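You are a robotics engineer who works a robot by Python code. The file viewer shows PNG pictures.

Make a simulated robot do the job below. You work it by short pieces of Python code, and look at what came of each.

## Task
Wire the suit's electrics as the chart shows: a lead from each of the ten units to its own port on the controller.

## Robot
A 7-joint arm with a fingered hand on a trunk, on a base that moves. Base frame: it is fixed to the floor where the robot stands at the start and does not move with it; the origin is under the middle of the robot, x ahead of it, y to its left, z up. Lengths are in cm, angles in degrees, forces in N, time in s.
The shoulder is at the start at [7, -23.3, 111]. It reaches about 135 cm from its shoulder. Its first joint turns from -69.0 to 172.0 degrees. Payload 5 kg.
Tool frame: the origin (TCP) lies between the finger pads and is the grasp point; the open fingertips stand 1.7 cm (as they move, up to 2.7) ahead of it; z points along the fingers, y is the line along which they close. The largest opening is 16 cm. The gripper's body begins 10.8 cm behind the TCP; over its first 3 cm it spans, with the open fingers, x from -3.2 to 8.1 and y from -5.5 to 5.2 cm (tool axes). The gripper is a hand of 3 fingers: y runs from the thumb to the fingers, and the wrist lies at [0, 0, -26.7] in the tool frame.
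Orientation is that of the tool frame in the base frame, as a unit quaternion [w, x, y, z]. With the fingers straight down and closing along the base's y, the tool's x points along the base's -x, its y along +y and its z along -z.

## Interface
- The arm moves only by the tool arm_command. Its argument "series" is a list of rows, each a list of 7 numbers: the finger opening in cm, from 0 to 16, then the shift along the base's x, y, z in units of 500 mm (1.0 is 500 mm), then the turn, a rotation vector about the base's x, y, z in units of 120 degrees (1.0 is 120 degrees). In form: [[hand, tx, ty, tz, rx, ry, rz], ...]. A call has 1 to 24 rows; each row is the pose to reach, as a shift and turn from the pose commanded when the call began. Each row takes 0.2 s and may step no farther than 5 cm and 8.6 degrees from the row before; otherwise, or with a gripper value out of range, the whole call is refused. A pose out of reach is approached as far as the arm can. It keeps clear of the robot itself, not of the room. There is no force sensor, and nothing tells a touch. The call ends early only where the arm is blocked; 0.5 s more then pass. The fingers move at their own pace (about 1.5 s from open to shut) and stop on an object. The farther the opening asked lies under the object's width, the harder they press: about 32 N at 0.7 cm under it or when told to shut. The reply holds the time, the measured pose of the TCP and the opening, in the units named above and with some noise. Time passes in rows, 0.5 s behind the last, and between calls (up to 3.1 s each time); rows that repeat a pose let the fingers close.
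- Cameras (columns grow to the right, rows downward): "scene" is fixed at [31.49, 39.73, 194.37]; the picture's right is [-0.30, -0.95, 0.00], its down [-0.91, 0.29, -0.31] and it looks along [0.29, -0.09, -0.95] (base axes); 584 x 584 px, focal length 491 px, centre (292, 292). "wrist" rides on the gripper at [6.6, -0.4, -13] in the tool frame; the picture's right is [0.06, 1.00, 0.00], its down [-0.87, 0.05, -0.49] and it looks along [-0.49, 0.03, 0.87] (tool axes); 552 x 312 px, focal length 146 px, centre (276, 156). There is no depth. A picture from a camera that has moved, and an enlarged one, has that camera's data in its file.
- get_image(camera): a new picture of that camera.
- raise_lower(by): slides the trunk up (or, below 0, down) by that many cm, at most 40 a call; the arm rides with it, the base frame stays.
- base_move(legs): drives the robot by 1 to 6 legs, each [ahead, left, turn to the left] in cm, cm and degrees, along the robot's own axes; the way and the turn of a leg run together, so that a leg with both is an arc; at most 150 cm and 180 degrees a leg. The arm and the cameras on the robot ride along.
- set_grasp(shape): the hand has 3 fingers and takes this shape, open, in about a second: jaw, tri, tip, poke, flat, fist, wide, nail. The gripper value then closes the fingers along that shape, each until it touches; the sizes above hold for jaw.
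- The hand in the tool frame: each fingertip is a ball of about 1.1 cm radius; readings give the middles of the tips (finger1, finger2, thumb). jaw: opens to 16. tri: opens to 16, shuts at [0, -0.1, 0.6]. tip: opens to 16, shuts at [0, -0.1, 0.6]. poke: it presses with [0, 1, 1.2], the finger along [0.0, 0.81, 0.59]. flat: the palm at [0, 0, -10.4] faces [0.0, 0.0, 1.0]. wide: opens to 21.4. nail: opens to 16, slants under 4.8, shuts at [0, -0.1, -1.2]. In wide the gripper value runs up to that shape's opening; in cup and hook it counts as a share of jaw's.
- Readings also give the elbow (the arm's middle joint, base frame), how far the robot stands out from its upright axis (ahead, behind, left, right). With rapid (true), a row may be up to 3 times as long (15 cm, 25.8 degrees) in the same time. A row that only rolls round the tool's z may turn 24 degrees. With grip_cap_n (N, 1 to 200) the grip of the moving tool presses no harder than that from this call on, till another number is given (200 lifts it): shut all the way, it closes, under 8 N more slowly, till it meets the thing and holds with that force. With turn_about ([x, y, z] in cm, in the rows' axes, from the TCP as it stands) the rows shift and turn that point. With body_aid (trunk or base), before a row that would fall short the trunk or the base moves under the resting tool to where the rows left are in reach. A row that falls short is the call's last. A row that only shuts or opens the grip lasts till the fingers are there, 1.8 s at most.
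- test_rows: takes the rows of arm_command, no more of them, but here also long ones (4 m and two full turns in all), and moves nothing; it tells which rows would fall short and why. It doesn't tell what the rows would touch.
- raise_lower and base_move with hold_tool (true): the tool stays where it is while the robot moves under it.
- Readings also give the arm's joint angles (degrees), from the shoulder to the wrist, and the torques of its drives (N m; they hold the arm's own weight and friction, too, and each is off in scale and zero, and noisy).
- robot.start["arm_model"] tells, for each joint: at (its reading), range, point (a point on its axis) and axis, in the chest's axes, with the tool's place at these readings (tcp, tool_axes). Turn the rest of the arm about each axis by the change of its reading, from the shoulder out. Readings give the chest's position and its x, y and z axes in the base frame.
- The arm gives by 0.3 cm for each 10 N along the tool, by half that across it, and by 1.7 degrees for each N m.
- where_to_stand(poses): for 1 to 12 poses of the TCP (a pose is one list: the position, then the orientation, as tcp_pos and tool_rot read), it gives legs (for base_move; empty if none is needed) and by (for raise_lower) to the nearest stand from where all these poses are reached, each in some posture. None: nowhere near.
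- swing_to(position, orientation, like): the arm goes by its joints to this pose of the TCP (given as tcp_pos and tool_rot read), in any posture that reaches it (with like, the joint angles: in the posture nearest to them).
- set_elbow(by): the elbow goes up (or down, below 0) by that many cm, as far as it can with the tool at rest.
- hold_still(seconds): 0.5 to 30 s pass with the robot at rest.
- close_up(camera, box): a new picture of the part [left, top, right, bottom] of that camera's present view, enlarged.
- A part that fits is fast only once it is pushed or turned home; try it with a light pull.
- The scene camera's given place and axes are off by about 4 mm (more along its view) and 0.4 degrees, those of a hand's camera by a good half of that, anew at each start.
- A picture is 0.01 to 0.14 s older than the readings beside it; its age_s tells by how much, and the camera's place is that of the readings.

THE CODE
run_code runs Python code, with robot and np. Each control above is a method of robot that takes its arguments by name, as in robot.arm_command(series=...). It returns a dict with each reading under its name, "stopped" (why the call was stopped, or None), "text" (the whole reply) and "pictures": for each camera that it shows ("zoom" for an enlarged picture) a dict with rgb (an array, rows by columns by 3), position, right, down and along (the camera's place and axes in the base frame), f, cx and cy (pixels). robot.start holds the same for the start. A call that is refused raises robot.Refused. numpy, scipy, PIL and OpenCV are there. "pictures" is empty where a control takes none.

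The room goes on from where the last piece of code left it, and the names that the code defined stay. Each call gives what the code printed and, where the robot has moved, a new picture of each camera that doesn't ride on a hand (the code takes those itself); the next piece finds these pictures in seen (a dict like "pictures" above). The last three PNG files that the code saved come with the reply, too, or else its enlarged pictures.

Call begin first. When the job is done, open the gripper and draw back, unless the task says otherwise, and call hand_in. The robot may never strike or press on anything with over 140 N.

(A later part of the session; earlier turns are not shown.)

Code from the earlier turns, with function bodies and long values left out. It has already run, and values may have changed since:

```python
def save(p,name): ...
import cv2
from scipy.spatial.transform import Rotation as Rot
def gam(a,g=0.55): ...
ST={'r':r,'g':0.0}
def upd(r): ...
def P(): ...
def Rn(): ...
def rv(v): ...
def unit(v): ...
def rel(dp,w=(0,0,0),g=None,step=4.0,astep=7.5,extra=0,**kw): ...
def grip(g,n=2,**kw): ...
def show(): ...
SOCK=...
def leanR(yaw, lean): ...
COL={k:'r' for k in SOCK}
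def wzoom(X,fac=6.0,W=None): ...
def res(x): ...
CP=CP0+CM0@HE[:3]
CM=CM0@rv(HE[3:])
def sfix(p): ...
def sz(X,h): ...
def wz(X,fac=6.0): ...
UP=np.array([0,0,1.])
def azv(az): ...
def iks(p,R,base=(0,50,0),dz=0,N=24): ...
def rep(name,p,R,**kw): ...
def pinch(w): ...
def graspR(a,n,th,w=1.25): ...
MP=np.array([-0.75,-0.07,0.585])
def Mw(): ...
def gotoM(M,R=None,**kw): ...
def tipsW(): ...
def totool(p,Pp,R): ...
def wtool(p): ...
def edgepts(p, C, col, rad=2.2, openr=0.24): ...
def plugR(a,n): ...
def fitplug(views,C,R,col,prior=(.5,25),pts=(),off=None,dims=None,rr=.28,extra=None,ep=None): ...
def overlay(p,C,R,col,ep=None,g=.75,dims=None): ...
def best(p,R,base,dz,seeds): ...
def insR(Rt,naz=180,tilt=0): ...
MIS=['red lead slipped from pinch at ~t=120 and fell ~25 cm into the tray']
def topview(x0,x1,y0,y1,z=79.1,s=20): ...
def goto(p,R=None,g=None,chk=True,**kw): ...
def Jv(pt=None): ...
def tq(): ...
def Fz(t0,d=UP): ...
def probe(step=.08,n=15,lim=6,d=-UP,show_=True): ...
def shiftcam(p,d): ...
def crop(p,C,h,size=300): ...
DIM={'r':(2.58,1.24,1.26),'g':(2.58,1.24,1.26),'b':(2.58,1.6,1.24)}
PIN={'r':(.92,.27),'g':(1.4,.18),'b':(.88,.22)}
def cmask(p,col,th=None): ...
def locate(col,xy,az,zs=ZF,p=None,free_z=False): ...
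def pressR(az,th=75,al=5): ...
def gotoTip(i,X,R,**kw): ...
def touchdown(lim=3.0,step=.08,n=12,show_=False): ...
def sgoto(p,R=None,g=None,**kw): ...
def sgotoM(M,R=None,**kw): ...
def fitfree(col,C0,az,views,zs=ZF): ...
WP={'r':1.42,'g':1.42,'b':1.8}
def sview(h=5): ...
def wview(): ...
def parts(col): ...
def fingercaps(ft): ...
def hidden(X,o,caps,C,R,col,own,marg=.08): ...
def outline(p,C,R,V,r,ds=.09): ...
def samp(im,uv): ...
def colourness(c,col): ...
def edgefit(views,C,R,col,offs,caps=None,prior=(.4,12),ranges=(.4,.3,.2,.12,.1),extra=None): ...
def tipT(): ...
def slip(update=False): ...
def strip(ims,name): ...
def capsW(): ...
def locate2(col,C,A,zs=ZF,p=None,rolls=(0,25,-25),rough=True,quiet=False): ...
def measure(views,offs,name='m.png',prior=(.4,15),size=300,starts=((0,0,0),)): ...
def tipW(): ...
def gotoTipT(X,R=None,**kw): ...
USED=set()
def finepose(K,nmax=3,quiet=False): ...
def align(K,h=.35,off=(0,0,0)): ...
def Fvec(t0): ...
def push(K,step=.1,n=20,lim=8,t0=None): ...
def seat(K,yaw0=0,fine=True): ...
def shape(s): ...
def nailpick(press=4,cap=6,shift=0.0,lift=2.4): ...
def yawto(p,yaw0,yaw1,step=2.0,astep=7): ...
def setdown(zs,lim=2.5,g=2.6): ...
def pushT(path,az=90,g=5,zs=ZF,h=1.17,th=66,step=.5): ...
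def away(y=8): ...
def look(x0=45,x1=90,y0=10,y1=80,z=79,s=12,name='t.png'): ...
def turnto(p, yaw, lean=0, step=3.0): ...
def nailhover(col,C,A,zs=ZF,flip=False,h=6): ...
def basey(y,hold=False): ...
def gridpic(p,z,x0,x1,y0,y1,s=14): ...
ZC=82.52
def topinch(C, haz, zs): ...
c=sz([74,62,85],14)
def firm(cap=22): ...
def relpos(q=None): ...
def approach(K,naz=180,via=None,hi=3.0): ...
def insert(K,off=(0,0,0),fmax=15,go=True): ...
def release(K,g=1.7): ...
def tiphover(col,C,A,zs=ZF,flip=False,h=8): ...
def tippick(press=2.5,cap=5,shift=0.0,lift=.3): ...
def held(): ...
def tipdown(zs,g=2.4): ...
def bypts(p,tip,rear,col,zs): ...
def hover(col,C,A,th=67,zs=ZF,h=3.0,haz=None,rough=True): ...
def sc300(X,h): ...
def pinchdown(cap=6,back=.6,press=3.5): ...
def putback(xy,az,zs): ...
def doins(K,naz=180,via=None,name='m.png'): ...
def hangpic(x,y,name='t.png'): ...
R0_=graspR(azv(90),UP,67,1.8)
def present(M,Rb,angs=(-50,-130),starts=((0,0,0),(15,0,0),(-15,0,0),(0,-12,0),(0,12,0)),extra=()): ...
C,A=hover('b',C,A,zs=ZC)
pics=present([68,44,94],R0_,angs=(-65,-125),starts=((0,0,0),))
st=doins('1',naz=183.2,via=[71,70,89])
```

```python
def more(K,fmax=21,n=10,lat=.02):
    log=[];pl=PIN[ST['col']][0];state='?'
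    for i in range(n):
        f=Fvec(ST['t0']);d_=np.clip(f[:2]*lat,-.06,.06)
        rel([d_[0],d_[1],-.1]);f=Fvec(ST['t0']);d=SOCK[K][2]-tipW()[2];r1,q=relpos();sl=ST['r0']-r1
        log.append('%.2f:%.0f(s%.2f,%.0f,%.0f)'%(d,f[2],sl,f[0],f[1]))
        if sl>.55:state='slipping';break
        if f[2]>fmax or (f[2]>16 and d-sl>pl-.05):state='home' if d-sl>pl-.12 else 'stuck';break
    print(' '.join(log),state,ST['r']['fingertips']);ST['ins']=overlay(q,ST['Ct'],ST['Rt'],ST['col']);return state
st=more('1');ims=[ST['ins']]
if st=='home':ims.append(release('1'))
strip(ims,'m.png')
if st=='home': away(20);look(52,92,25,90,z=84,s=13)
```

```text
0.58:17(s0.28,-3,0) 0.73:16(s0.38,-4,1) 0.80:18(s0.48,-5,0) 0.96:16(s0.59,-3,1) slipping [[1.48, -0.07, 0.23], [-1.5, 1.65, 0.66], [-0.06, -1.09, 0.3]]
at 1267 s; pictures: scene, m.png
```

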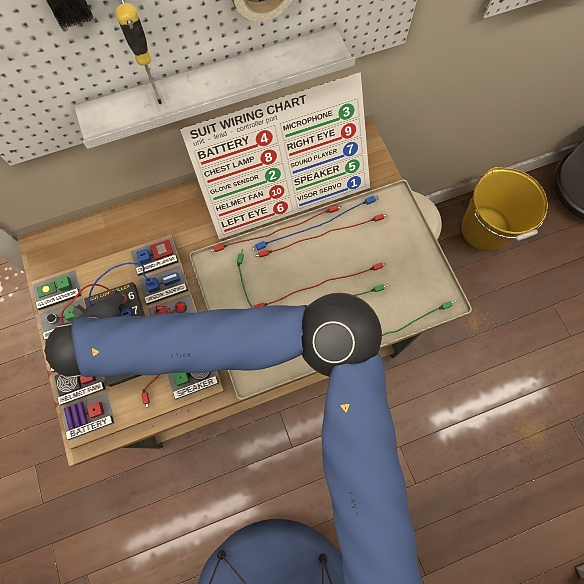

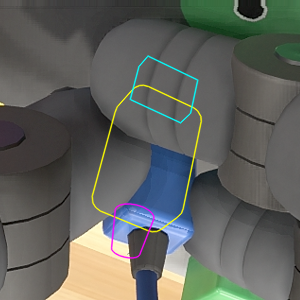

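```python
rel([0,0,.55],step=.2);print(Fvec(ST['t0']))
def insock(K,depth=.4):
    col=COL[K];h=DIM[col][0]/2;pl=PIN[col][0]
    Pa,Ra=finepose(K,quiet=True);p=dict(wzoom(SOCK[K]+[0,0,2],6));p['position']=Pa+Ra@CP;p['right'],p['down'],p['along']=(Ra@CM).T
    R=Ra@ST['Rt'];C0=SOCK[K]+[0,0,h+pl-depth];q=crop(p,C0,3,300);ft=Pa+np.array(ST['r']['fingertips'])@Ra.T
    ex=lambda C,R:np.r_[(C+R[:,0]*(h+pl-depth/2)-SOCK[K])[:2]/.06]
    out=[]
    for t in(-8,0,8):
        Rr=rv([0,t,0])@plugR(-UP,R[:,2]);Cc=SOCK[K]-Rr[:,0]*(h+pl-depth)
        C,Rr,x,pics,sd=edgefit([q],Cc,Rr,col,[.012],[capsW()],(.4,10),ranges=(.35,.25,.15,.1),extra=ex)
        print('depth %.2f'%(SOCK[K][2]-(C+Rr[:,0]*(h+pl))[2]),'top leans xy',np.degrees(-Rr[:2,0]).round(1),'yaw %.1f'%np.degrees(np.arctan2(Rr[1,2],Rr[0,2])),'sd',sd[:6],'tips',((ft-C)@Rr).round(2).tolist());out.append(pics[0])
    return out
strip(insock('1'),'m.png')
```

```text
[0.47 1.41 7.27]
depth 0.38 top leans xy [-7.6  4.9] yaw -173.1 sd [0.15 0.08 0.1  6.91 4.41 1.76] tips [[0.22, 1.21, 2.45], [-0.51, -1.47, 0.33], [-0.43, 1.67, 0.78]]
depth 0.20 top leans xy [-0.2  2.5] yaw -179.8 sd [0.21 0.1  0.18 9.12 6.33 2.9 ] tips [[0.65, 1.38, 2.52], [-0.19, -1.55, 0.8], [-0.23, 1.62, 0.91]]
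depth 0.26 top leans xy [6.4 3.3] yaw -178.8 sd [0.22 0.1  0.18 9.78 6.6  2.77] tips [[0.91, 1.33, 2.69], [-0.17, -1.54, 1.02], [-0.15, 1.63, 1.21]]
at 1268 s; pictures: scene, m.png
```

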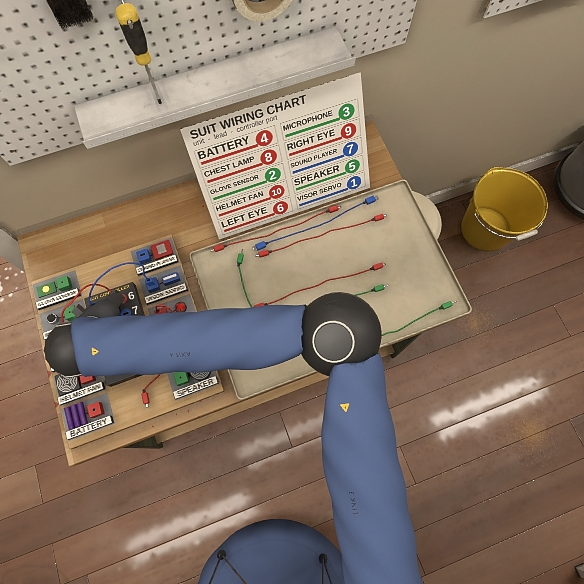

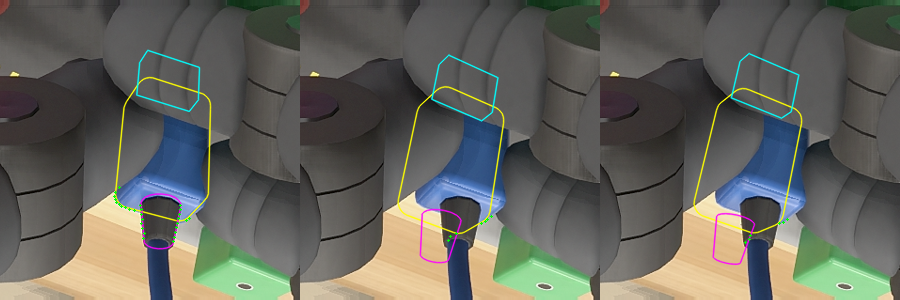

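```python
rel([.2,-.27,0],step=.1);print(Fvec(ST['t0']));i1=insock('1')[0]
ST['r0']=relpos()[0];log=[]
for i in range(6):
    rel([0,0,-.1]);f=Fvec(ST['t0']);r1,q=relpos();log.append('%.2f:%.0f(s%.2f,%.0f,%.0f)'%(SOCK['1'][2]-tipW()[2],f[2],ST['r0']-r1,f[0],f[1]))
    if ST['r0']-r1>.25 or f[2]>19:break
print(log);i2=insock('1',.6)[0];strip([i1,i2],'m.png')
```

```text
[-0.77  3.03  6.74]
depth 0.35 top leans xy [-5.2  3. ] yaw -174.3 sd [0.14 0.08 0.1  6.87 4.33 1.63] tips [[0.26, 1.29, 2.34], [-0.45, -1.46, 0.3], [-0.47, 1.69, 0.69]]
depth 0.40 top leans xy [-3.   3.9] yaw -174.3 sd [0.13 0.07 0.08 6.43 3.87 1.48] tips [[0.32, 1.31, 2.4], [-0.51, -1.42, 0.38], [-0.47, 1.72, 0.78]]
depth 0.30 top leans xy [6.6 2.7] yaw -178.5 sd [0.21 0.1  0.15 8.14 6.32 2.73] tips [[0.79, 1.41, 2.55], [-0.25, -1.47, 0.87], [-0.27, 1.7, 1.06]]
['0.83:9(s0.03,-2,3)', '0.86:11(s0.06,-2,3)', '0.91:11(s0.13,-2,3)', '0.93:11(s0.23,-3,3)', '0.97:13(s0.12,-4,2)', '1.08:15(s0.15,-3,1)']
depth 0.50 top leans xy [-6.7  2.2] yaw -174.7 sd [0.12 0.07 0.08 6.21 3.88 1.54] tips [[0.3, 1.35, 2.36], [-0.52, -1.46, 0.32], [-0.4, 1.73, 0.69]]
depth 0.54 top leans xy [-5.4  2.7] yaw -175.0 sd [0.12 0.07 0.08 6.29 3.87 1.53] tips [[0.33, 1.37, 2.38], [-0.55, -1.44, 0.37], [-0.4, 1.76, 0.73]]
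depth 0.46 top leans xy [7.1 0.7] yaw -179.1 sd [0.22 0.1  0.18 9.74 6.72 2.84] tips [[0.88, 1.47, 2.57], [-0.26, -1.51, 0.97], [-0.21, 1.7, 1.09]]
at 1272 s; pictures: scene, m.png
```

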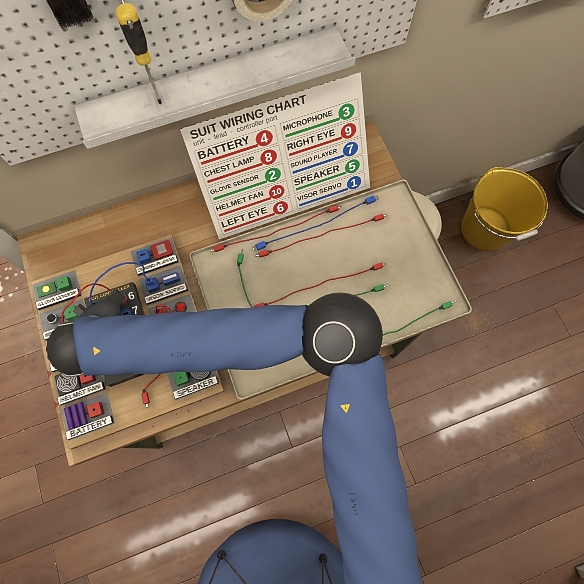

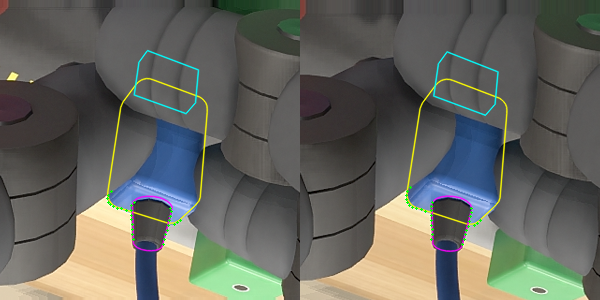

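```python
rel([0,.12,.5],step=.2);grip(1.45,3,grip_cap_n=8);print(Fvec(ST['t0']),ST['r']['fingertips'])
rel([0,0,1.9],step=.4);print(Fvec(ST['t0']),Mw());p=seat('1');strip([p,gam(wz(SOCK['1']+[0,0,2],4)['rgb'][:300],.75)],'m.png')
```

```text
[-0.21 -1.42  4.9 ] [[1.46, 0.37, 0.08], [-1.45, 2.15, 0.84], [0.06, -1.58, 0.23]]
[ 1.02  0.17 -0.63] [75.65 72.1  86.09]
seat 1 gap 0.26 +- 0.03 xy [-0.02  0.05] tilt [ 0.6 -1.4]
at 1276 s; pictures: scene, m.png
```

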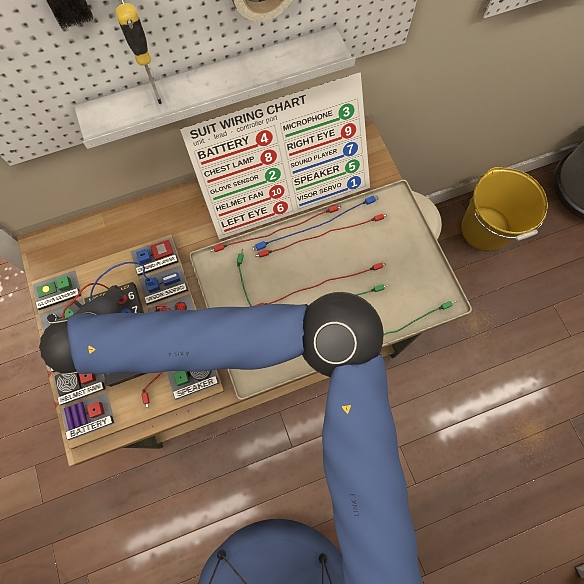

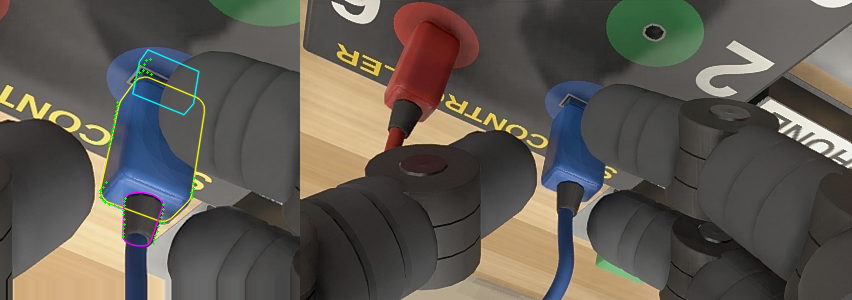

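```python
def shoulder(K,gap,naz=183.2,fmax=20):
    col=COL[K];top=SOCK[K]+[0,0,gap+DIM[col][0]];R=graspR(-UP,azv(naz),66,.9)
    gotoM(top+[0,0,1.35],R,step=.5,astep=3);Pa,Ra=finepose(K,quiet=True);rel(top+[0,0,1.3]-(Pa+Ra@MP),step=.3)
    grip(.35,3,grip_cap_n=15);print(ST['r']['fingertips']);rel([0,0,-.1]);t0=tq();log=[]
    for i in range(22):
        rel([0,0,-.1]);f=Fz(t0);log.append('%.2f:%.0f'%(Mw()[2]-SOCK[K][2]-DIM[col][0],f))
        if f>fmax or Mw()[2]-SOCK[K][2]-DIM[col][0]<.2:break
    print(' '.join(log),ST['r']['fingertips']);im=gam(crop(wz(top,6),top,3,300)['rgb'],.75)
    rel([0,0,1.1],step=.3);grip(1.8,3);return [im,seat(K,yaw0=naz-180)]
ims=shoulder('1',.26);strip(ims,'m.png')
```

```text
[[1.5, 1.23, 0.6], [-1.55, 1.21, 0.57], [-0.04, -1.33, 0.37]]
1.31:1 1.25:1 1.15:0 1.05:1 1.01:2 0.99:4 0.99:6 0.97:8 0.92:10 0.89:11 0.83:10 0.85:14 0.84:14 0.68:16 0.67:15 0.63:17 0.59:18 0.66:21 [[1.5, 1.23, 0.6], [-1.48, 1.25, 0.62], [0.0, -1.3, 0.54]]
seat 1 gap 0.50 +- 0.03 xy [-0.    0.01] tilt [ 0.  -0.3]
at 1291 s; pictures: scene, m.png
```

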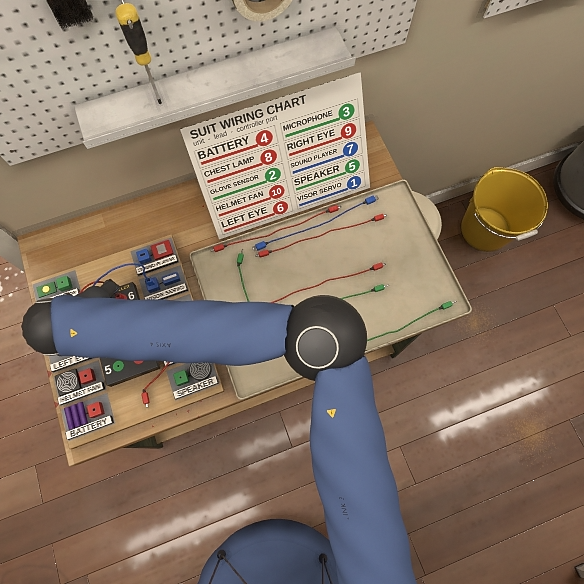

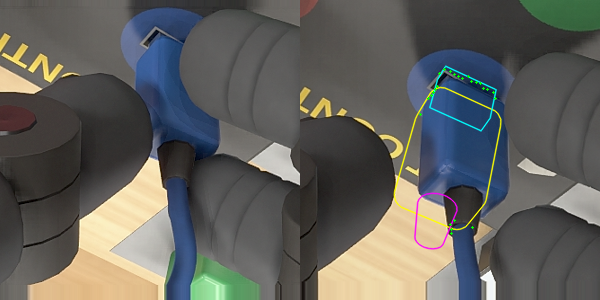

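```python
rel([-1.5,0,.5],step=.5);goto(P()+[-3,0,1],graspR(-UP,azv(183),50,1.42),g=7,step=1,astep=4)
w1=wz(SOCK['1']+[0,0,1.5],6);w2=wz(SOCK['7'],6)
rel([-2,0,8]);goto([74,67.5,92],leanR(183,-25),step=2);w3=wz(SOCK['7'],6);w4=wz(SOCK['1']+[0,0,1.5],6)
rel([-10,0,8]);away(20);c=sz(SOCK['1']+[0,0,1.5],5)
strip([gam(crop(w1,SOCK['1']+[0,0,1.5],3,330)['rgb'],.75),gam(crop(w4,SOCK['1']+[0,0,1.5],3,330)['rgb'],.75),cv2.resize(c['rgb'],(330,330))],'m.png')
strip([gam(crop(w2,SOCK['7'],1.5,300)['rgb'],.5),gam(crop(w3,SOCK['7'],1.5,300)['rgb'],.5)],'k.png')
```

```text
Traceback (most recent call last):
  File "code104", line 4, in <module>
    rel([-2,0,8]);goto([74,67.5,92],leanR(183,-25),step=2);w3=wz(SOCK['7'],6);w4=wz(SOCK['1']+[0,0,1.5],6)
                  ~~~~^^^^^^^^^^^^^^^^^^^^^^^^^^^^^^^^^^^^
  File "code29", line 7, in goto
    if chk and (e>1.0 or ea>2.5): raise RuntimeError('fell short %.1f cm %.1f deg; j %s'%(e,ea,ST['r']['joint angles']))
                                  ^^^^^^^^^^^^^^^^^^^^^^^^^^^^^^^^^^^^^^^^^^^^^^^^^^^^^^^^^^^^^^^^^^^^^^^^^^^^^^^^^^^^^^
RuntimeError: fell short 1.2 cm 10.9 deg; j [120.2, -14.2, -143.9, 48.8, -84.2, 71.5, 35.0]
at 1298 s; pictures: scene, 1881_zoom.png, 1883_zoom.png
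```

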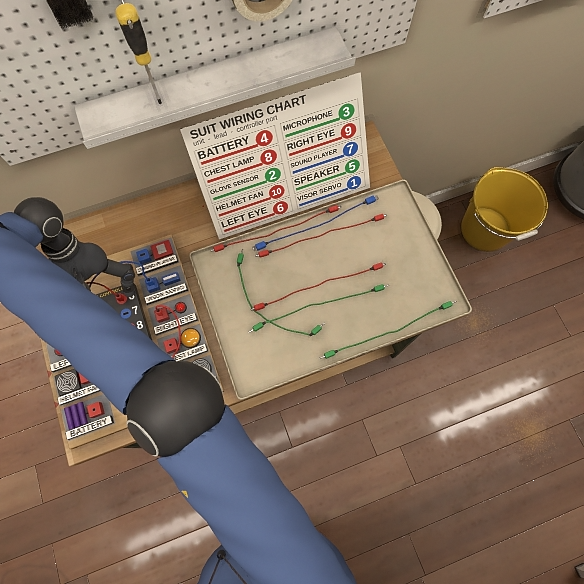

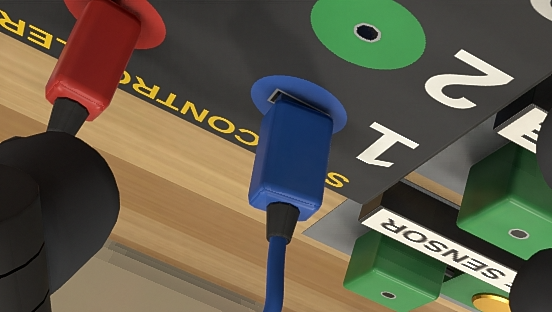

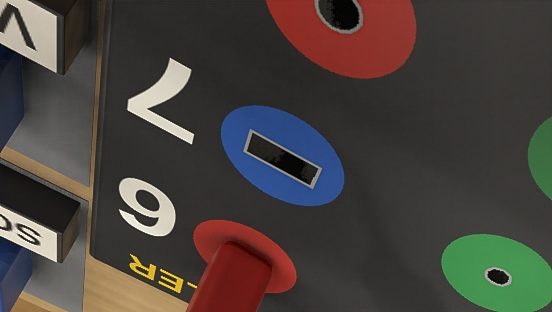

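```python
w4=wz(SOCK['1']+[0,0,1.5],6)
rel([-4,0,6]);goto([64,62,102],leanR(180,10));away(20);c=sz(SOCK['1']+[0,0,1.5],5)
def fitsock(K,views,offs,starts=((0,0),(0,12),(8,0),(-8,0),(0,-12))):
    col=COL[K];h=DIM[col][0]/2;pl=PIN[col][0];qs=[crop(p,SOCK[K]+[0,0,1.8],3,330) for p in views];best=None
    ex=lambda C,R:np.r_[(C+R[:,0]*(h+pl-.25)-SOCK[K])[:2]/.15]
    for tx,ty in starts:
        R=rv([-ty,tx,0])@plugR(-UP,azv(183.2));C=SOCK[K]-R[:,0]*(h+.4)
        C,R,x,pics,sd=edgefit(qs,C,R,col,offs,None,(.4,15),ranges=(.35,.25,.15,.1),extra=ex)
        n=sum((np.abs(p.astype(int)-[0,255,0]).sum(2)==0).sum() for p in pics)
        if best is None or n>best[0]:best=(n,C,R,pics,sd)
    n,C,R,pics,sd=best;tip=C+R[:,0]*(h+pl)
    print('tip-socket',tip-SOCK[K],'top leans xy',np.degrees(-R[:2,0]).round(1),'yaw %.1f'%(np.degrees(np.arctan2(R[1,2],R[0,2]))%360),'sd',sd[:6]);return C,R,pics
C1,R1,pics=fitsock('1',[w1,w4,c],[.04,.04,.02]);strip(pics,'m.png')
```

```text
tip-socket [-0.01 -0.02 -0.95] top leans xy [-1.7  8.3] yaw 184.7 sd [0.03 0.02 0.05 1.26 0.58 0.35]
at 1304 s; pictures: scene, m.png
```

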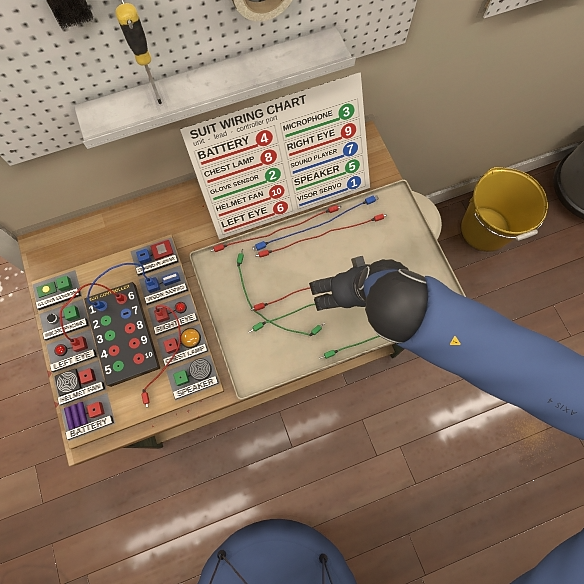

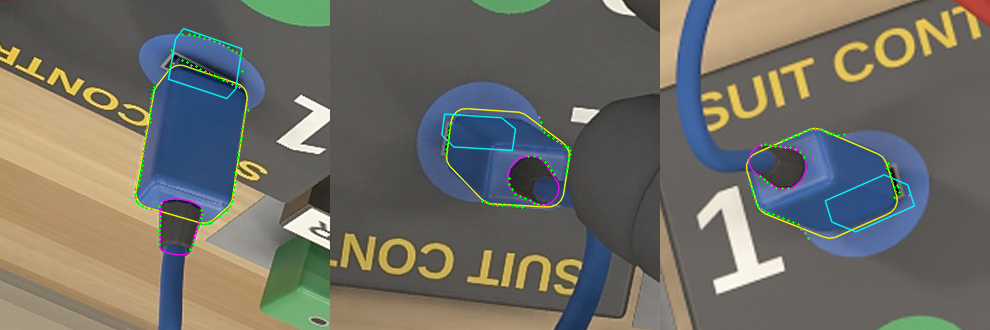

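```python
def regrasp(K,C,R,back=.75,nn=.1,th=70):
    col=COL[K];Rh=graspR(R[:,0],R[:,2],th,WP[col]);M=C-back*R[:,0]+nn*R[:,2];n=R[:,2].copy();n[2]=0;n=unit(n);g=DIM[col][1]+.45
    if np.linalg.norm(Mw()-M)>8: sgotoM(M+n*7+UP*12,Rh,g=g)
    gotoM(M+n*4+UP*3,Rh,g=g,step=2);gotoM(M+n*2.2+UP*.6,Rh,step=1)
    Pa,Ra=finepose(K,quiet=True);rel(M-(Pa+Ra@MP),step=.5)
    Pa,Ra=finepose(K,quiet=True);e=M-(Pa+Ra@MP);rel(e);print('err',e)
    t0=tq();ST['t0']=t0;grip(0,4,grip_cap_n=8);grip(0,3,grip_cap_n=22)
    ST['Ct']=Rh.T@(C-M)+MP;ST['Rt']=Rh.T@R;ST['col']=col;print('F',Fvec(t0).round(1),ST['r']['fingertips'])
def turnabout(X,w,step=2):
    w=np.array(w,float);n=int(max(1,np.ceil(np.linalg.norm(w)/step)));d=P()-X;rows=[]
    for i in range(1,n+1):rows.append([float(ST['g'])]+list(map(float,(rv(w*i/n)@d-d)/50))+list(map(float,w*i/n/120)))
    return upd(robot.arm_command(series=rows))
regrasp('1',C1,R1);s0=overlay(relpos()[1],ST['Ct'],ST['Rt'],'b')
w_=Rot.align_vectors([-UP],[R1[:,0]])[0].as_rotvec(degrees=True)
for i in range(2):turnabout(SOCK['1']-.4*UP,w_/2);print(Fvec(ST['t0']).round(1))
s1=overlay(relpos()[1],ST['Ct'],ST['Rt'],'b');ST['r0']=relpos()[0];log=[]
for i in range(8):
    rel([0,0,-.1]);f=Fvec(ST['t0']);r1,q=relpos();log.append('%.2f:%.0f(s%.2f,%.0f,%.0f)'%(SOCK['1'][2]-tipW()[2],f[2],ST['r0']-r1,f[0],f[1]))
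    if ST['r0']-r1>.3 or f[2]>16:break
print(log);strip([s0,s1,overlay(q,ST['Ct'],ST['Rt'],'b')],'m.png')
```

```text
err [ 0.11 -0.06 -0.2 ]
F [ 4.  -2.9 -3.8] [[1.5, 0.31, -0.04], [-1.49, 1.33, 0.66], [0.05, -1.52, 0.3]]
[ 5.  -2.7 -4.9]
[ 6.2 -1.  -5.6]
['0.97:-4(s0.02,5,-2)', '0.99:-1(s0.04,4,-3)', '1.01:0(s0.08,5,-3)', '1.14:2(s0.12,5,-2)', '1.16:4(s0.14,4,-3)', '1.19:5(s0.18,4,-4)', '1.12:7(s0.21,4,-4)', '1.15:8(s0.26,4,-4)']
at 1320 s; pictures: scene, m.png
```

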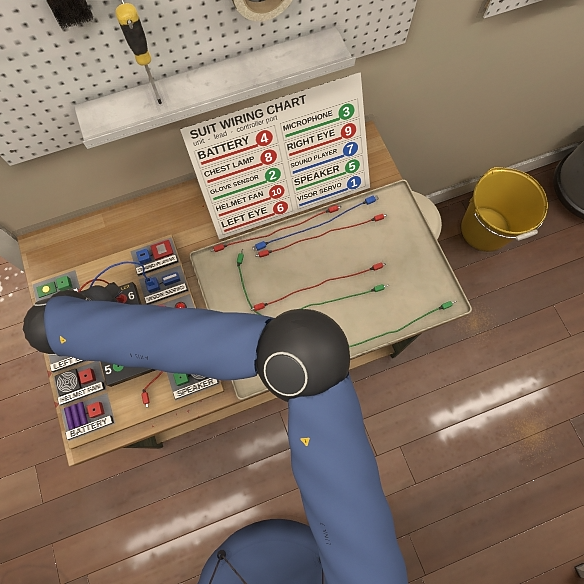

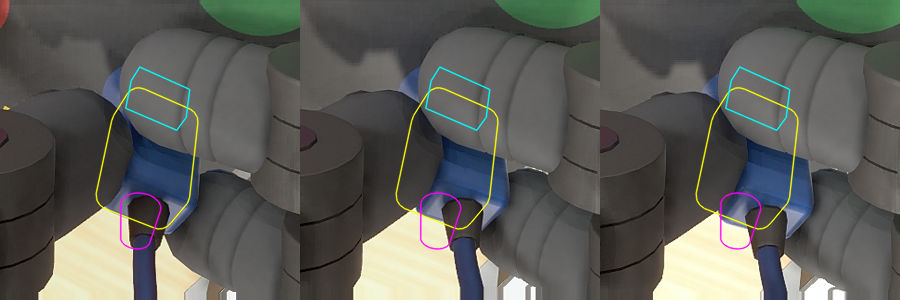

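```python
print(ST['r']['fingertips']);rel([0,0,.3]);grip(2.1,3)
rel([-2,0,.7],step=.5);goto(P()+[-3,0,1],graspR(-UP,azv(183),50,1.42),g=7,step=1,astep=4)
w1=wz(SOCK['1']+[0,0,1.5],6);w6=wz(SOCK['6']+[0,0,1.5],6);wv=wz(SOCK['visor']+[0,0,1.5],6)
rel([-2,0,9]);away(20)
C1,R1,pics=fitsock('1',[w1,sz(SOCK['1']+[0,0,1.5],5)],[.04,.02])
_,_,p6=fitsock('6',[w6,sz(SOCK['6']+[0,0,1.5],5)],[.04,.02],starts=((0,0),))
_,_,pv=fitsock('visor',[wv,sz(SOCK['visor']+[0,0,1.5],5)],[.04,.02],starts=((0,0),))
strip(pics+p6,'m.png');strip(pv,'k.png')
```

```text
[[1.55, 0.27, 0.09], [-1.53, 1.56, 0.66], [-0.01, -1.33, 0.16]]
tip-socket [ 0.17 -0.01 -0.64] top leans xy [-7.7  5.3] yaw 187.7 sd [0.04 0.02 0.05 1.36 0.73 0.38]
tip-socket [-0.14  0.08 -0.55] top leans xy [ 1.3 -3.4] yaw 180.3 sd [0.06 0.03 0.07 2.24 1.57 0.51]
tip-socket [ 0.11 -0.05 -0.89] top leans xy [-1.9  1. ] yaw 173.6 sd [0.03 0.02 0.05 1.52 0.92 0.52]
at 1330 s; pictures: scene, m.png, k.png
```

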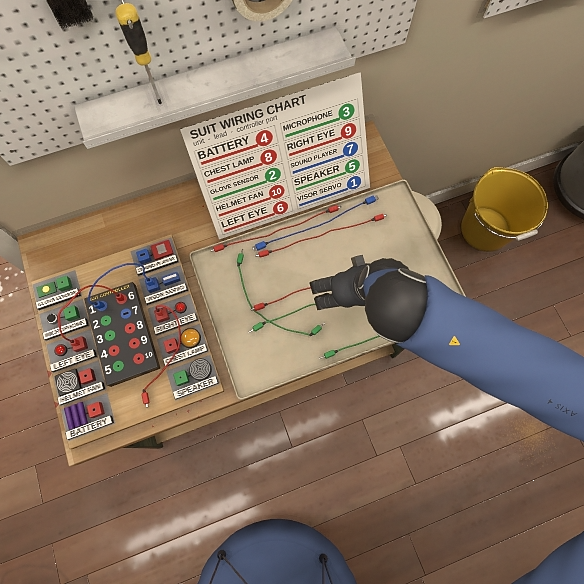

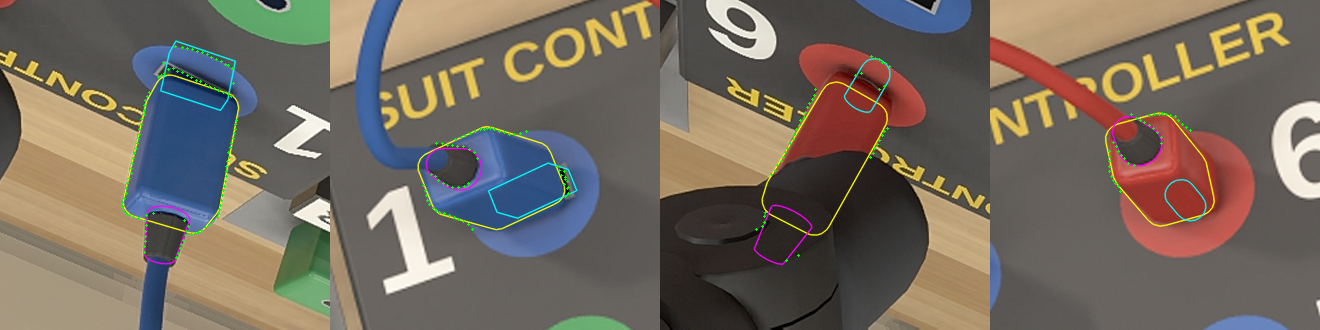

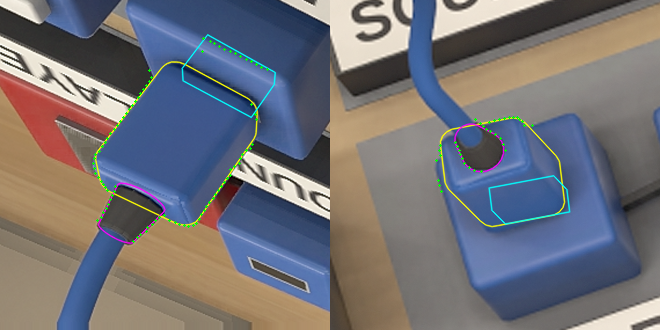

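```python
def vgrasp(K,yaw,zc=2.05,cap=14,gopen=None):
    col=COL[K];R=leanR(yaw,0);X=SOCK[K]+[0,0,zc];Mv=np.array([0,.05 if col=='b' else .25,.55]);g=gopen or 2.0
    shape('tip');grip(g,2)
    if np.linalg.norm(P()-X)>8:
        if P()[2]<98:rel([0,0,100-P()[2]])
        turnto(X+[0,0,17],yaw)
    goto(X+[0,0,5]-R@Mv,R,step=1.5);goto(X+[0,0,2.2]-R@Mv,R,step=1)
    Pa,Ra=finepose(K,quiet=True);e=X-(Pa+Ra@Mv);rel(e*[1,1,0]);t0=tq();ST['t0']=t0
    im=gam(wz(X,4)['rgb'][:300],.75);ST['vg']=(X,Mv,e[2]);return im
def vclose(K,cap=14):
    X,Mv,dz=ST['vg'];rel([0,0,dz],step=.5);Pa,Ra=finepose(K,quiet=True);e=X-(Pa+Ra@Mv);rel(e*.8);ST['col']=COL[K]
    ST['Ct']=Mv+[0,0,.7];ST['Rt']=Rn().T@plugR(-UP,azv(183));print('F',Fvec(ST['t0']).round(1),e);ST['t0']=tq()
    grip(0,4,grip_cap_n=6);grip(0,3,grip_cap_n=cap);print('F',Fvec(ST['t0']).round(1),ST['r']['fingertips'])
    return gam(crop(wz(X,6),X,3,300)['rgb'],.75)
basey(72)
im=vgrasp('1',273.2);show();save({'rgb':im},'m.png');save(robot.get_image(camera='wrist')['pictures']['wrist'],'W.png')
```

```text
t 1342.1 tcp [75.91, 72.67, 87.21] q [-0.002, 0.726, -0.688, 0.0] g 1.92 [[1.5, 2.03, 0.64], [-1.58, 2.02, 0.62], [-0.07, -2.11, 0.49]] 
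  j [121.3, 5.6, -128.9, 73.6, -64.4, 39.1, -26.9] elb [41.18, 45.96, 133.18] base [-15.12, 71.9, 0.1] trunk [-45.1, 48.9]
at 1342 s; pictures: scene, m.png, W.png
```

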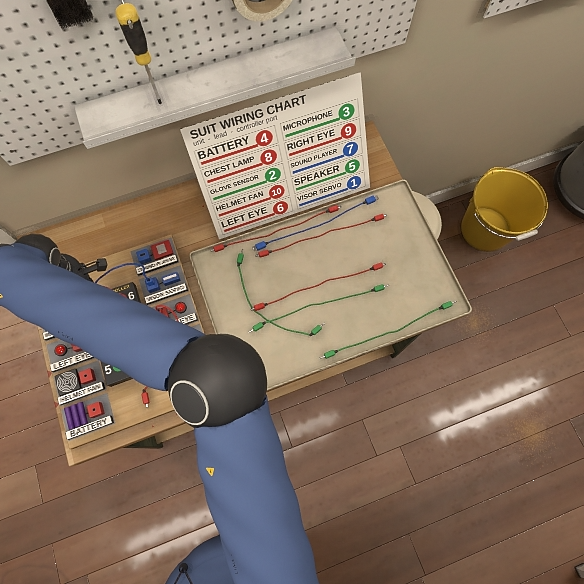

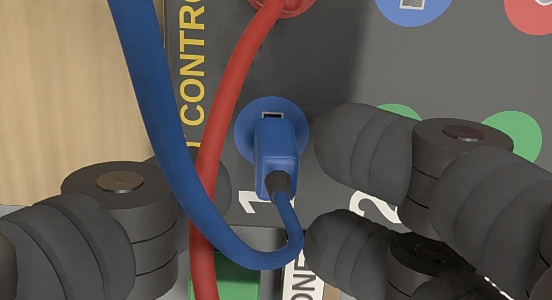

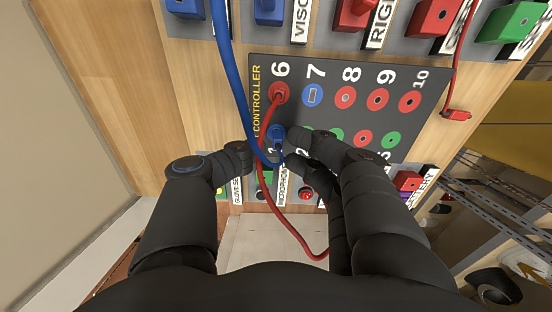

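```python
i1=vclose('1',cap=18);log=[]
for i in range(12):
    rel([0,0,-.1]);f=Fvec(ST['t0']);log.append('%.2f:%.0f(%.0f,%.0f)'%(P()[2]-.55-SOCK['1'][2],f[2],f[0],f[1]))
    if f[2]>19:break
print(log,ST['r']['fingertips']);X=SOCK['1']+[0,0,2];i2=gam(crop(wz(X,6),X,3,300)['rgb'],.75);strip([i1,i2],'m.png')
```

```text
F [ 0.1 -0.3  1.8] [-0.03  0.   -0.14]
F [ 3.1  1.1 -2.1] [[1.53, 0.26, 0.28], [-1.5, 1.56, 0.67], [-0.01, -1.12, 0.41]]
['2.01:0(3,1)', '1.99:1(3,1)', '1.97:3(4,3)', '1.85:4(4,2)', '1.81:8(4,1)', '1.81:8(4,2)', '1.89:10(3,1)', '1.86:12(4,2)', '1.71:15(4,3)', '1.69:15(5,3)', '1.75:16(3,3)', '1.64:18(5,3)'] [[1.54, 0.27, 0.36], [-1.49, 1.57, 0.61], [-0.01, -0.89, 0.32]]
at 1351 s; pictures: scene, m.png
```

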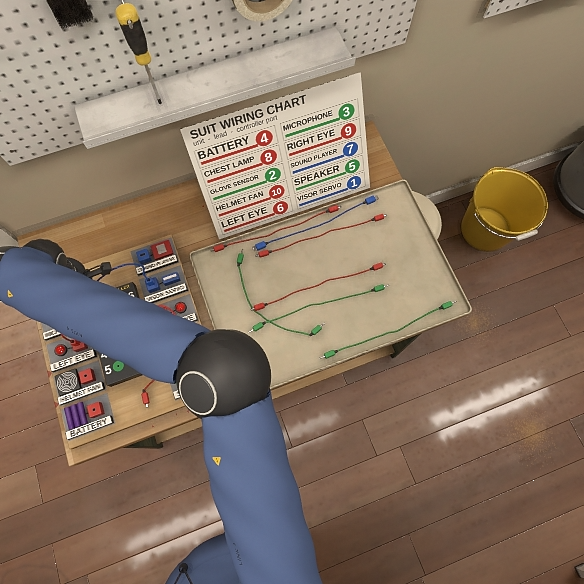

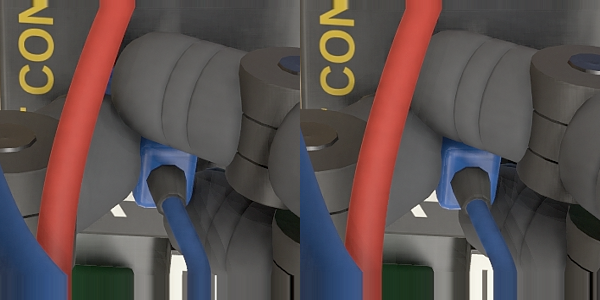

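```python
rel([0,0,.55],step=.2);grip(2.4,3);X=SOCK['1']+[0,0,1.5];rel([0,0,2],step=.7);wa=wz(X,6);rel([0,0,2],g=5,step=1);rel([0,0,10],step=2)
turnto([66,70,98],183,20);goto([69.5,72,88],graspR(-UP,azv(183),45,1.42),g=8,step=2,astep=5);wb=wz(X,6)
rel([-3,0,10]);away(20)
C1,R1,pics=fitsock('1',[wa,wb,sz(X,5)],[.04,.04,.02]);strip(pics+[gam(crop(wb,X,2.2,330)['rgb'],.6)],'m.png')
```

```text
tip-socket [ 0.14  0.03 -0.78] top leans xy [-6.5  5.4] yaw 186.5 sd [0.03 0.02 0.04 1.09 0.48 0.32]
at 1366 s; pictures: scene, m.png
```

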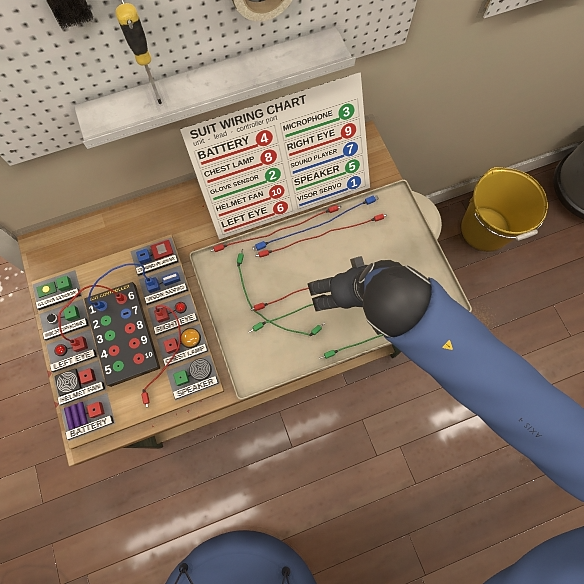

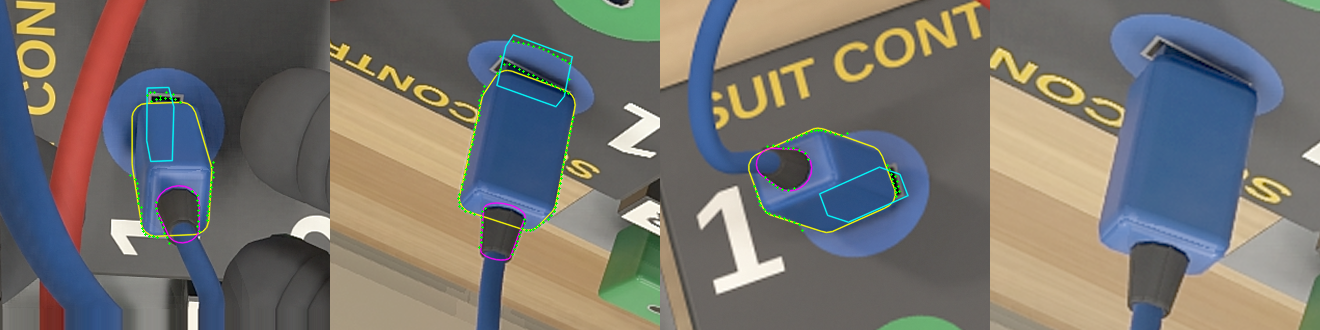

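```python
def regrasp(K,C,R,back=.6,nn=.0,th=72,cap=22):
    col=COL[K];Rh=graspR(R[:,0],R[:,2],th,WP[col]-.3);M=C-back*R[:,0]+nn*R[:,2];n=R[:,2].copy();n[2]=0;n=unit(n);g=DIM[col][1]+.6;MQ=np.array([-.75,.13,.52])
    if np.linalg.norm(Mw()-M)>8: sgotoM(M+n*7+UP*12,Rh,g=g)
    gotoM(M+n*4+UP*3,Rh,g=g,step=2);gotoM(M+n*2.2+UP*.6,Rh,step=1)
    Pa,Ra=finepose(K,quiet=True);rel(M-(Pa+Ra@MQ),step=.5)
    Pa,Ra=finepose(K,quiet=True);e=M-(Pa+Ra@MQ);rel(e*.8);print('err',e)
    ST['Ct']=Rh.T@(C-M)+MQ;ST['Rt']=Rh.T@R;ST['col']=col;ST['pre']=overlay(relpos()[1],ST['Ct'],ST['Rt'],col)
    t0=tq();ST['t0']=t0;grip(0,4,grip_cap_n=8);print('F',Fvec(t0).round(1));grip(0,3,grip_cap_n=cap);print('F',Fvec(t0).round(1),ST['r']['fingertips'])
def pull(K,n=20,lim=16,step=.1):
    r0=relpos()[0];log=[]
    for i in range(n):
        rel(-(Rn()@ST['Rt'][:,0])*step);f=Fvec(ST['t0']);r1,q=relpos();log.append('%.2f:%.0f(s%.2f)'%(SOCK[K][2]-tipW()[2],f[2],r0-r1))
        if f[2]<-lim or r0-r1<-.4 or tipW()[2]>SOCK[K][2]+.4:break
    print(' '.join(log));return overlay(q,ST['Ct'],ST['Rt'],ST['col'])
basey(64);regrasp('1',C1,R1);s0=overlay(relpos()[1],ST['Ct'],ST['Rt'],'b');s1=pull('1');strip([ST['pre'],s0,s1],'m.png');print(ST['r']['fingertips'])
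```

```text
err [ 0.12 -0.11 -0.42]
F [ 0.7 -0.5 -1.9]
F [ 0.2 -1.1 -2.1] [[1.57, 2.15, 0.39], [-1.57, 1.5, 0.6], [-0.01, -1.35, 0.38]]
0.48:-4(s-0.02) 0.47:-8(s-0.03) 0.46:-10(s-0.04) 0.45:-11(snan) 0.45:-12(snan) 0.43:-13(snan) 0.42:-16(snan) 0.45:-17(s0.05)
[[1.44, 0.76, 0.08], [-1.54, 1.71, 0.58], [0.05, -1.2, 0.41]]
at 1382 s; pictures: scene, m.png
```

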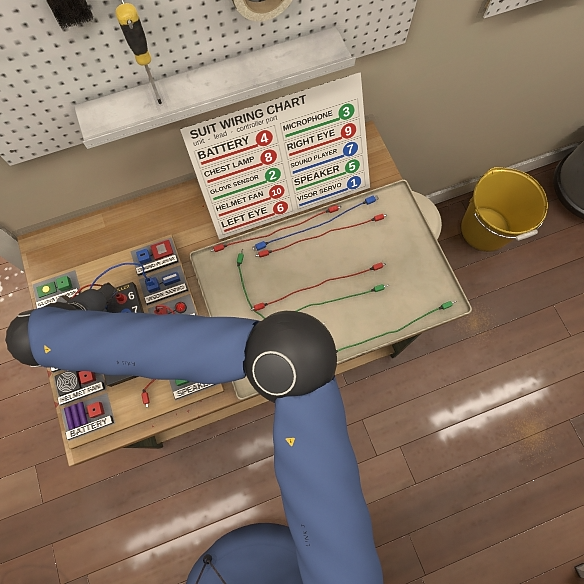

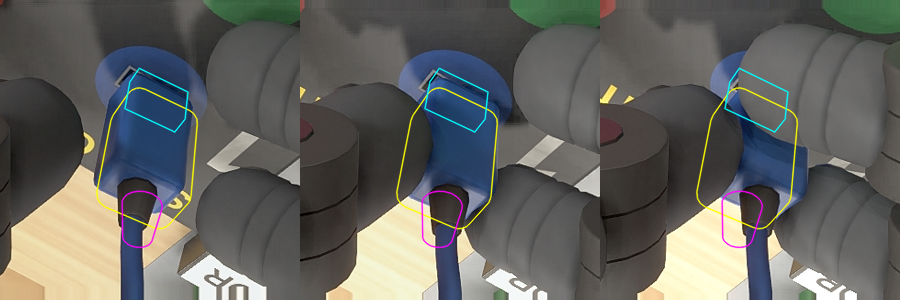

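```python
def lean(K,depth=None,tx=(-5,),ty=(0,5,10)):
    col=COL[K];h=DIM[col][0]/2;pl=PIN[col][0];depth=depth or pl-.08
    Pa,Ra=finepose(K,quiet=True);p=dict(wzoom(SOCK[K]+[0,0,2],6));p['position']=Pa+Ra@CP;p['right'],p['down'],p['along']=(Ra@CM).T
    q=crop(p,SOCK[K]+[0,0,1.6],3,300);best=None
    ex=lambda C,R:np.r_[(C+R[:,0]*(h+pl-.4)-SOCK[K])[:2]/.03,(SOCK[K][2]-(C+R[:,0]*(h+pl))[2]-depth)/.05]
    for a_ in tx:
      for b_ in ty:
        Rr=rv([-b_,a_,0])@plugR(-UP,azv(185));Cc=SOCK[K]-.4*UP-Rr[:,0]*(h+pl-depth+.4)
        C,Rr,x,pics,sd=edgefit([q],Cc,Rr,col,[.012],[capsW()],(.4,10),ranges=(.3,.2,.1),extra=ex)
        n=(np.abs(pics[0].astype(int)-[0,255,0]).sum(2)==0).sum()
        if best is None or n>best[0]:best=(n,C,Rr,pics[0])
    n,C,Rr,pic=best;print('lean xy',np.degrees(-Rr[:2,0]).round(1),'yaw %.1f'%(np.degrees(np.arctan2(Rr[1,2],Rr[0,2]))%360),'F',Fvec(ST['t0']).round(1),ST['r']['fingertips'][1:]);return pic
rel([0.09,-.08,-.8],step=.2);ims=[lean('1')]
for i in range(3):
    rel([.08,-.2,0]);ims.append(lean('1'))
strip(ims,'m.png')
```

```text
lean xy [-4.   9.1] yaw 185.3 F [ 6.2 -6.9 -1.7] [[-1.5, 1.64, 0.68], [-0.02, -1.09, 0.39]]
lean xy [-3.3  8.7] yaw 184.4 F [ 5.3 -5.2 -3.2] [[-1.5, 1.64, 0.68], [-0.02, -1.09, 0.39]]
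lean xy [-3.   8.3] yaw 184.0 F [ 5.3 -1.9 -2.8] [[-1.52, 1.8, 0.71], [0.07, -0.99, 0.26]]
lean xy [-3.2  7.6] yaw 184.8 F [ 5.4  1.1 -3.2] [[-1.49, 1.93, 0.68], [0.0, -0.98, 0.32]]
at 1385 s; pictures: scene, m.png
```

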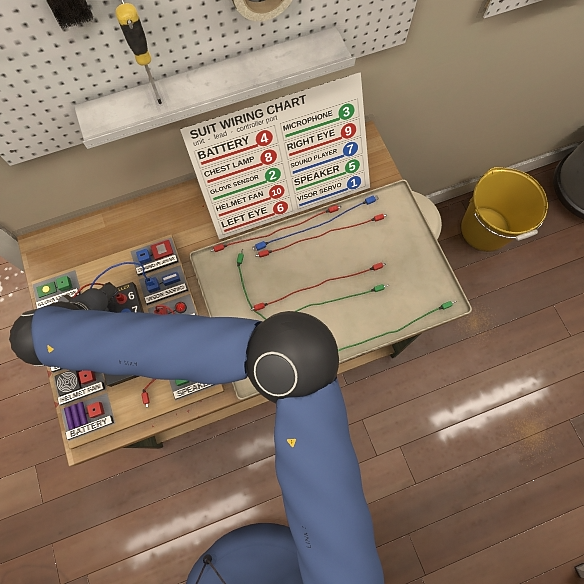

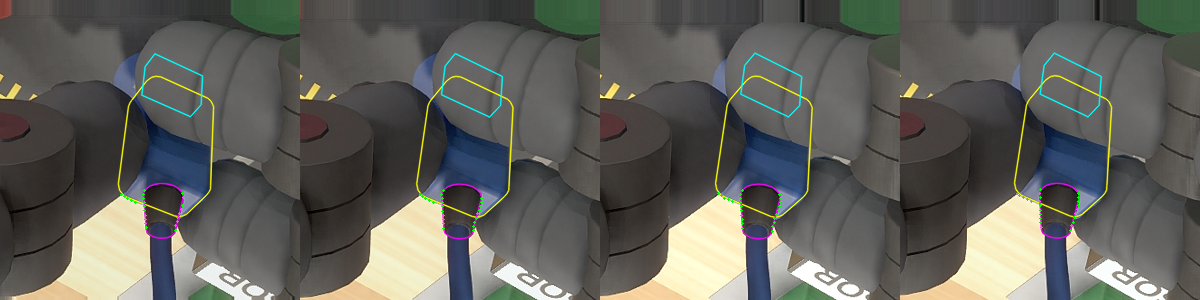

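```python
import inspect
names=['rel','goto','sgoto','gotoM','sgotoM','gotoTip','gotoTipT','grip','shape','leanR','graspR','pressR','plugR','insR','turnto','yawto','turnabout','basey','away','look','hangpic','sz','wz','sc300','crop','strip','save','overlay','locate','locate2','bypts','fitfree','probe','Fz','Fvec','pushT','nailhover','nailpick','setdown','tiphover','tippick','tipdown','held','topinch','hover','pinchdown','firm','present','measure','slip','putback','finepose','align','approach','insert','more','release','doins','seat','insock','fitsock','lean','regrasp','pull','shoulder','vgrasp','vclose']
ok=0
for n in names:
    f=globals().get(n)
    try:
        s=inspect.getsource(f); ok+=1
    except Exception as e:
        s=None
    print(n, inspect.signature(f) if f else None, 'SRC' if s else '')
print(ok)
print(DIM,PIN,WP,MIS,USED)
```

```text
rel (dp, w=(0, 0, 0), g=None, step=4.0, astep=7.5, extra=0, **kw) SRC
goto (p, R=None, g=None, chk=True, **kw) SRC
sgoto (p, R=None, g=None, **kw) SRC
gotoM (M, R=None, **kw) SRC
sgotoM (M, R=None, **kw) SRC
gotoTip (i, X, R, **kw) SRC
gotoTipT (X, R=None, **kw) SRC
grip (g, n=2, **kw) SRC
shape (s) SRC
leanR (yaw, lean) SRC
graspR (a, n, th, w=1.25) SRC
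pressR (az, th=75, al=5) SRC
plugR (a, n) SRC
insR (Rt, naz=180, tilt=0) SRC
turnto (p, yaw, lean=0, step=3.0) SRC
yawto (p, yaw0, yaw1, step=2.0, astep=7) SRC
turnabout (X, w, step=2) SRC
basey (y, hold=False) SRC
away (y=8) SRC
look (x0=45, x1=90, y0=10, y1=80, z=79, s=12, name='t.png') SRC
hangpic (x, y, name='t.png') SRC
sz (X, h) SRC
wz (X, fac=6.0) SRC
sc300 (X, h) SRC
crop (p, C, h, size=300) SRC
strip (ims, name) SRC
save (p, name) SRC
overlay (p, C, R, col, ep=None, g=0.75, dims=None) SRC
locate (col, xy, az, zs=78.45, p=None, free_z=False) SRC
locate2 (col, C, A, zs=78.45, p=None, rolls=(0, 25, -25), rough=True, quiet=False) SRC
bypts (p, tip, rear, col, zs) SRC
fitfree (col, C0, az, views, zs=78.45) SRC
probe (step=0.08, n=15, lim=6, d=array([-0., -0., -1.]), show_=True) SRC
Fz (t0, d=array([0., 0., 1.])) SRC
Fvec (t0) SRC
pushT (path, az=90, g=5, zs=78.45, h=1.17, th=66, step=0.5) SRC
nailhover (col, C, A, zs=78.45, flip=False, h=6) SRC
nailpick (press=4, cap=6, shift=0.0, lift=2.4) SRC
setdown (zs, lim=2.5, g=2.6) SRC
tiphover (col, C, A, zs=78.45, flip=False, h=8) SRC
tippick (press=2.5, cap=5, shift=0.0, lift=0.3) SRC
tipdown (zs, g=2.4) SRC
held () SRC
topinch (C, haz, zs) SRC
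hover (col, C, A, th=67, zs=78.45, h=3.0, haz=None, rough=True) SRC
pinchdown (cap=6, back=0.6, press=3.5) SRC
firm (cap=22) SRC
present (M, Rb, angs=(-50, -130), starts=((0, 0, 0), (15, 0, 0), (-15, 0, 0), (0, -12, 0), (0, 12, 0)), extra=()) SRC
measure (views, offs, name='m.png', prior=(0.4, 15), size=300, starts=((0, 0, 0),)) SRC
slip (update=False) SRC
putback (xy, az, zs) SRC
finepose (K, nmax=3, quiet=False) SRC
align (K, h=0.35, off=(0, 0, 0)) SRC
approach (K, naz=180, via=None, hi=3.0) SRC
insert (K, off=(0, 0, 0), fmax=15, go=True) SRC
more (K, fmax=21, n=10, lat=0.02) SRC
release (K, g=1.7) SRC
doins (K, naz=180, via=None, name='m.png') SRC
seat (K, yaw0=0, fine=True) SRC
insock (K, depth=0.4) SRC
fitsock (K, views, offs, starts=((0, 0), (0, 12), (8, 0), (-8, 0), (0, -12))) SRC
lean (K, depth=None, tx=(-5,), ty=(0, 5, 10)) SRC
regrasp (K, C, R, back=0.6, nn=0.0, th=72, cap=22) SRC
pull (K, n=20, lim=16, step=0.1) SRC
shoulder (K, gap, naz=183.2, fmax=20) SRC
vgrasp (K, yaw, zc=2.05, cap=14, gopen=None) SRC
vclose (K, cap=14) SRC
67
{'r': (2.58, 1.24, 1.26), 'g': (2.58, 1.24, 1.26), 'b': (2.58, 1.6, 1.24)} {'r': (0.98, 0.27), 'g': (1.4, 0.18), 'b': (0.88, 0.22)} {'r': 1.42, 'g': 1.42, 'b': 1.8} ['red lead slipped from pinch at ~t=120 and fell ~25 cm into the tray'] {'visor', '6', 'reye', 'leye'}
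at 1385 s; pictures: none, as the robot has not moved
```

```python
a=lean('1');b=sc300(SOCK['1']+[0,0,1.5],5)
strip([a,b],'m.png')
look(40,95,0,95,z=81,s=10)
```

```text
lean xy [-3.3  7.5] yaw 185.1 F [ 5.4  1.1 -3.2] [[-1.49, 1.93, 0.68], [0.0, -0.98, 0.32]]
at 1385 s; pictures: m.png, t.png
```

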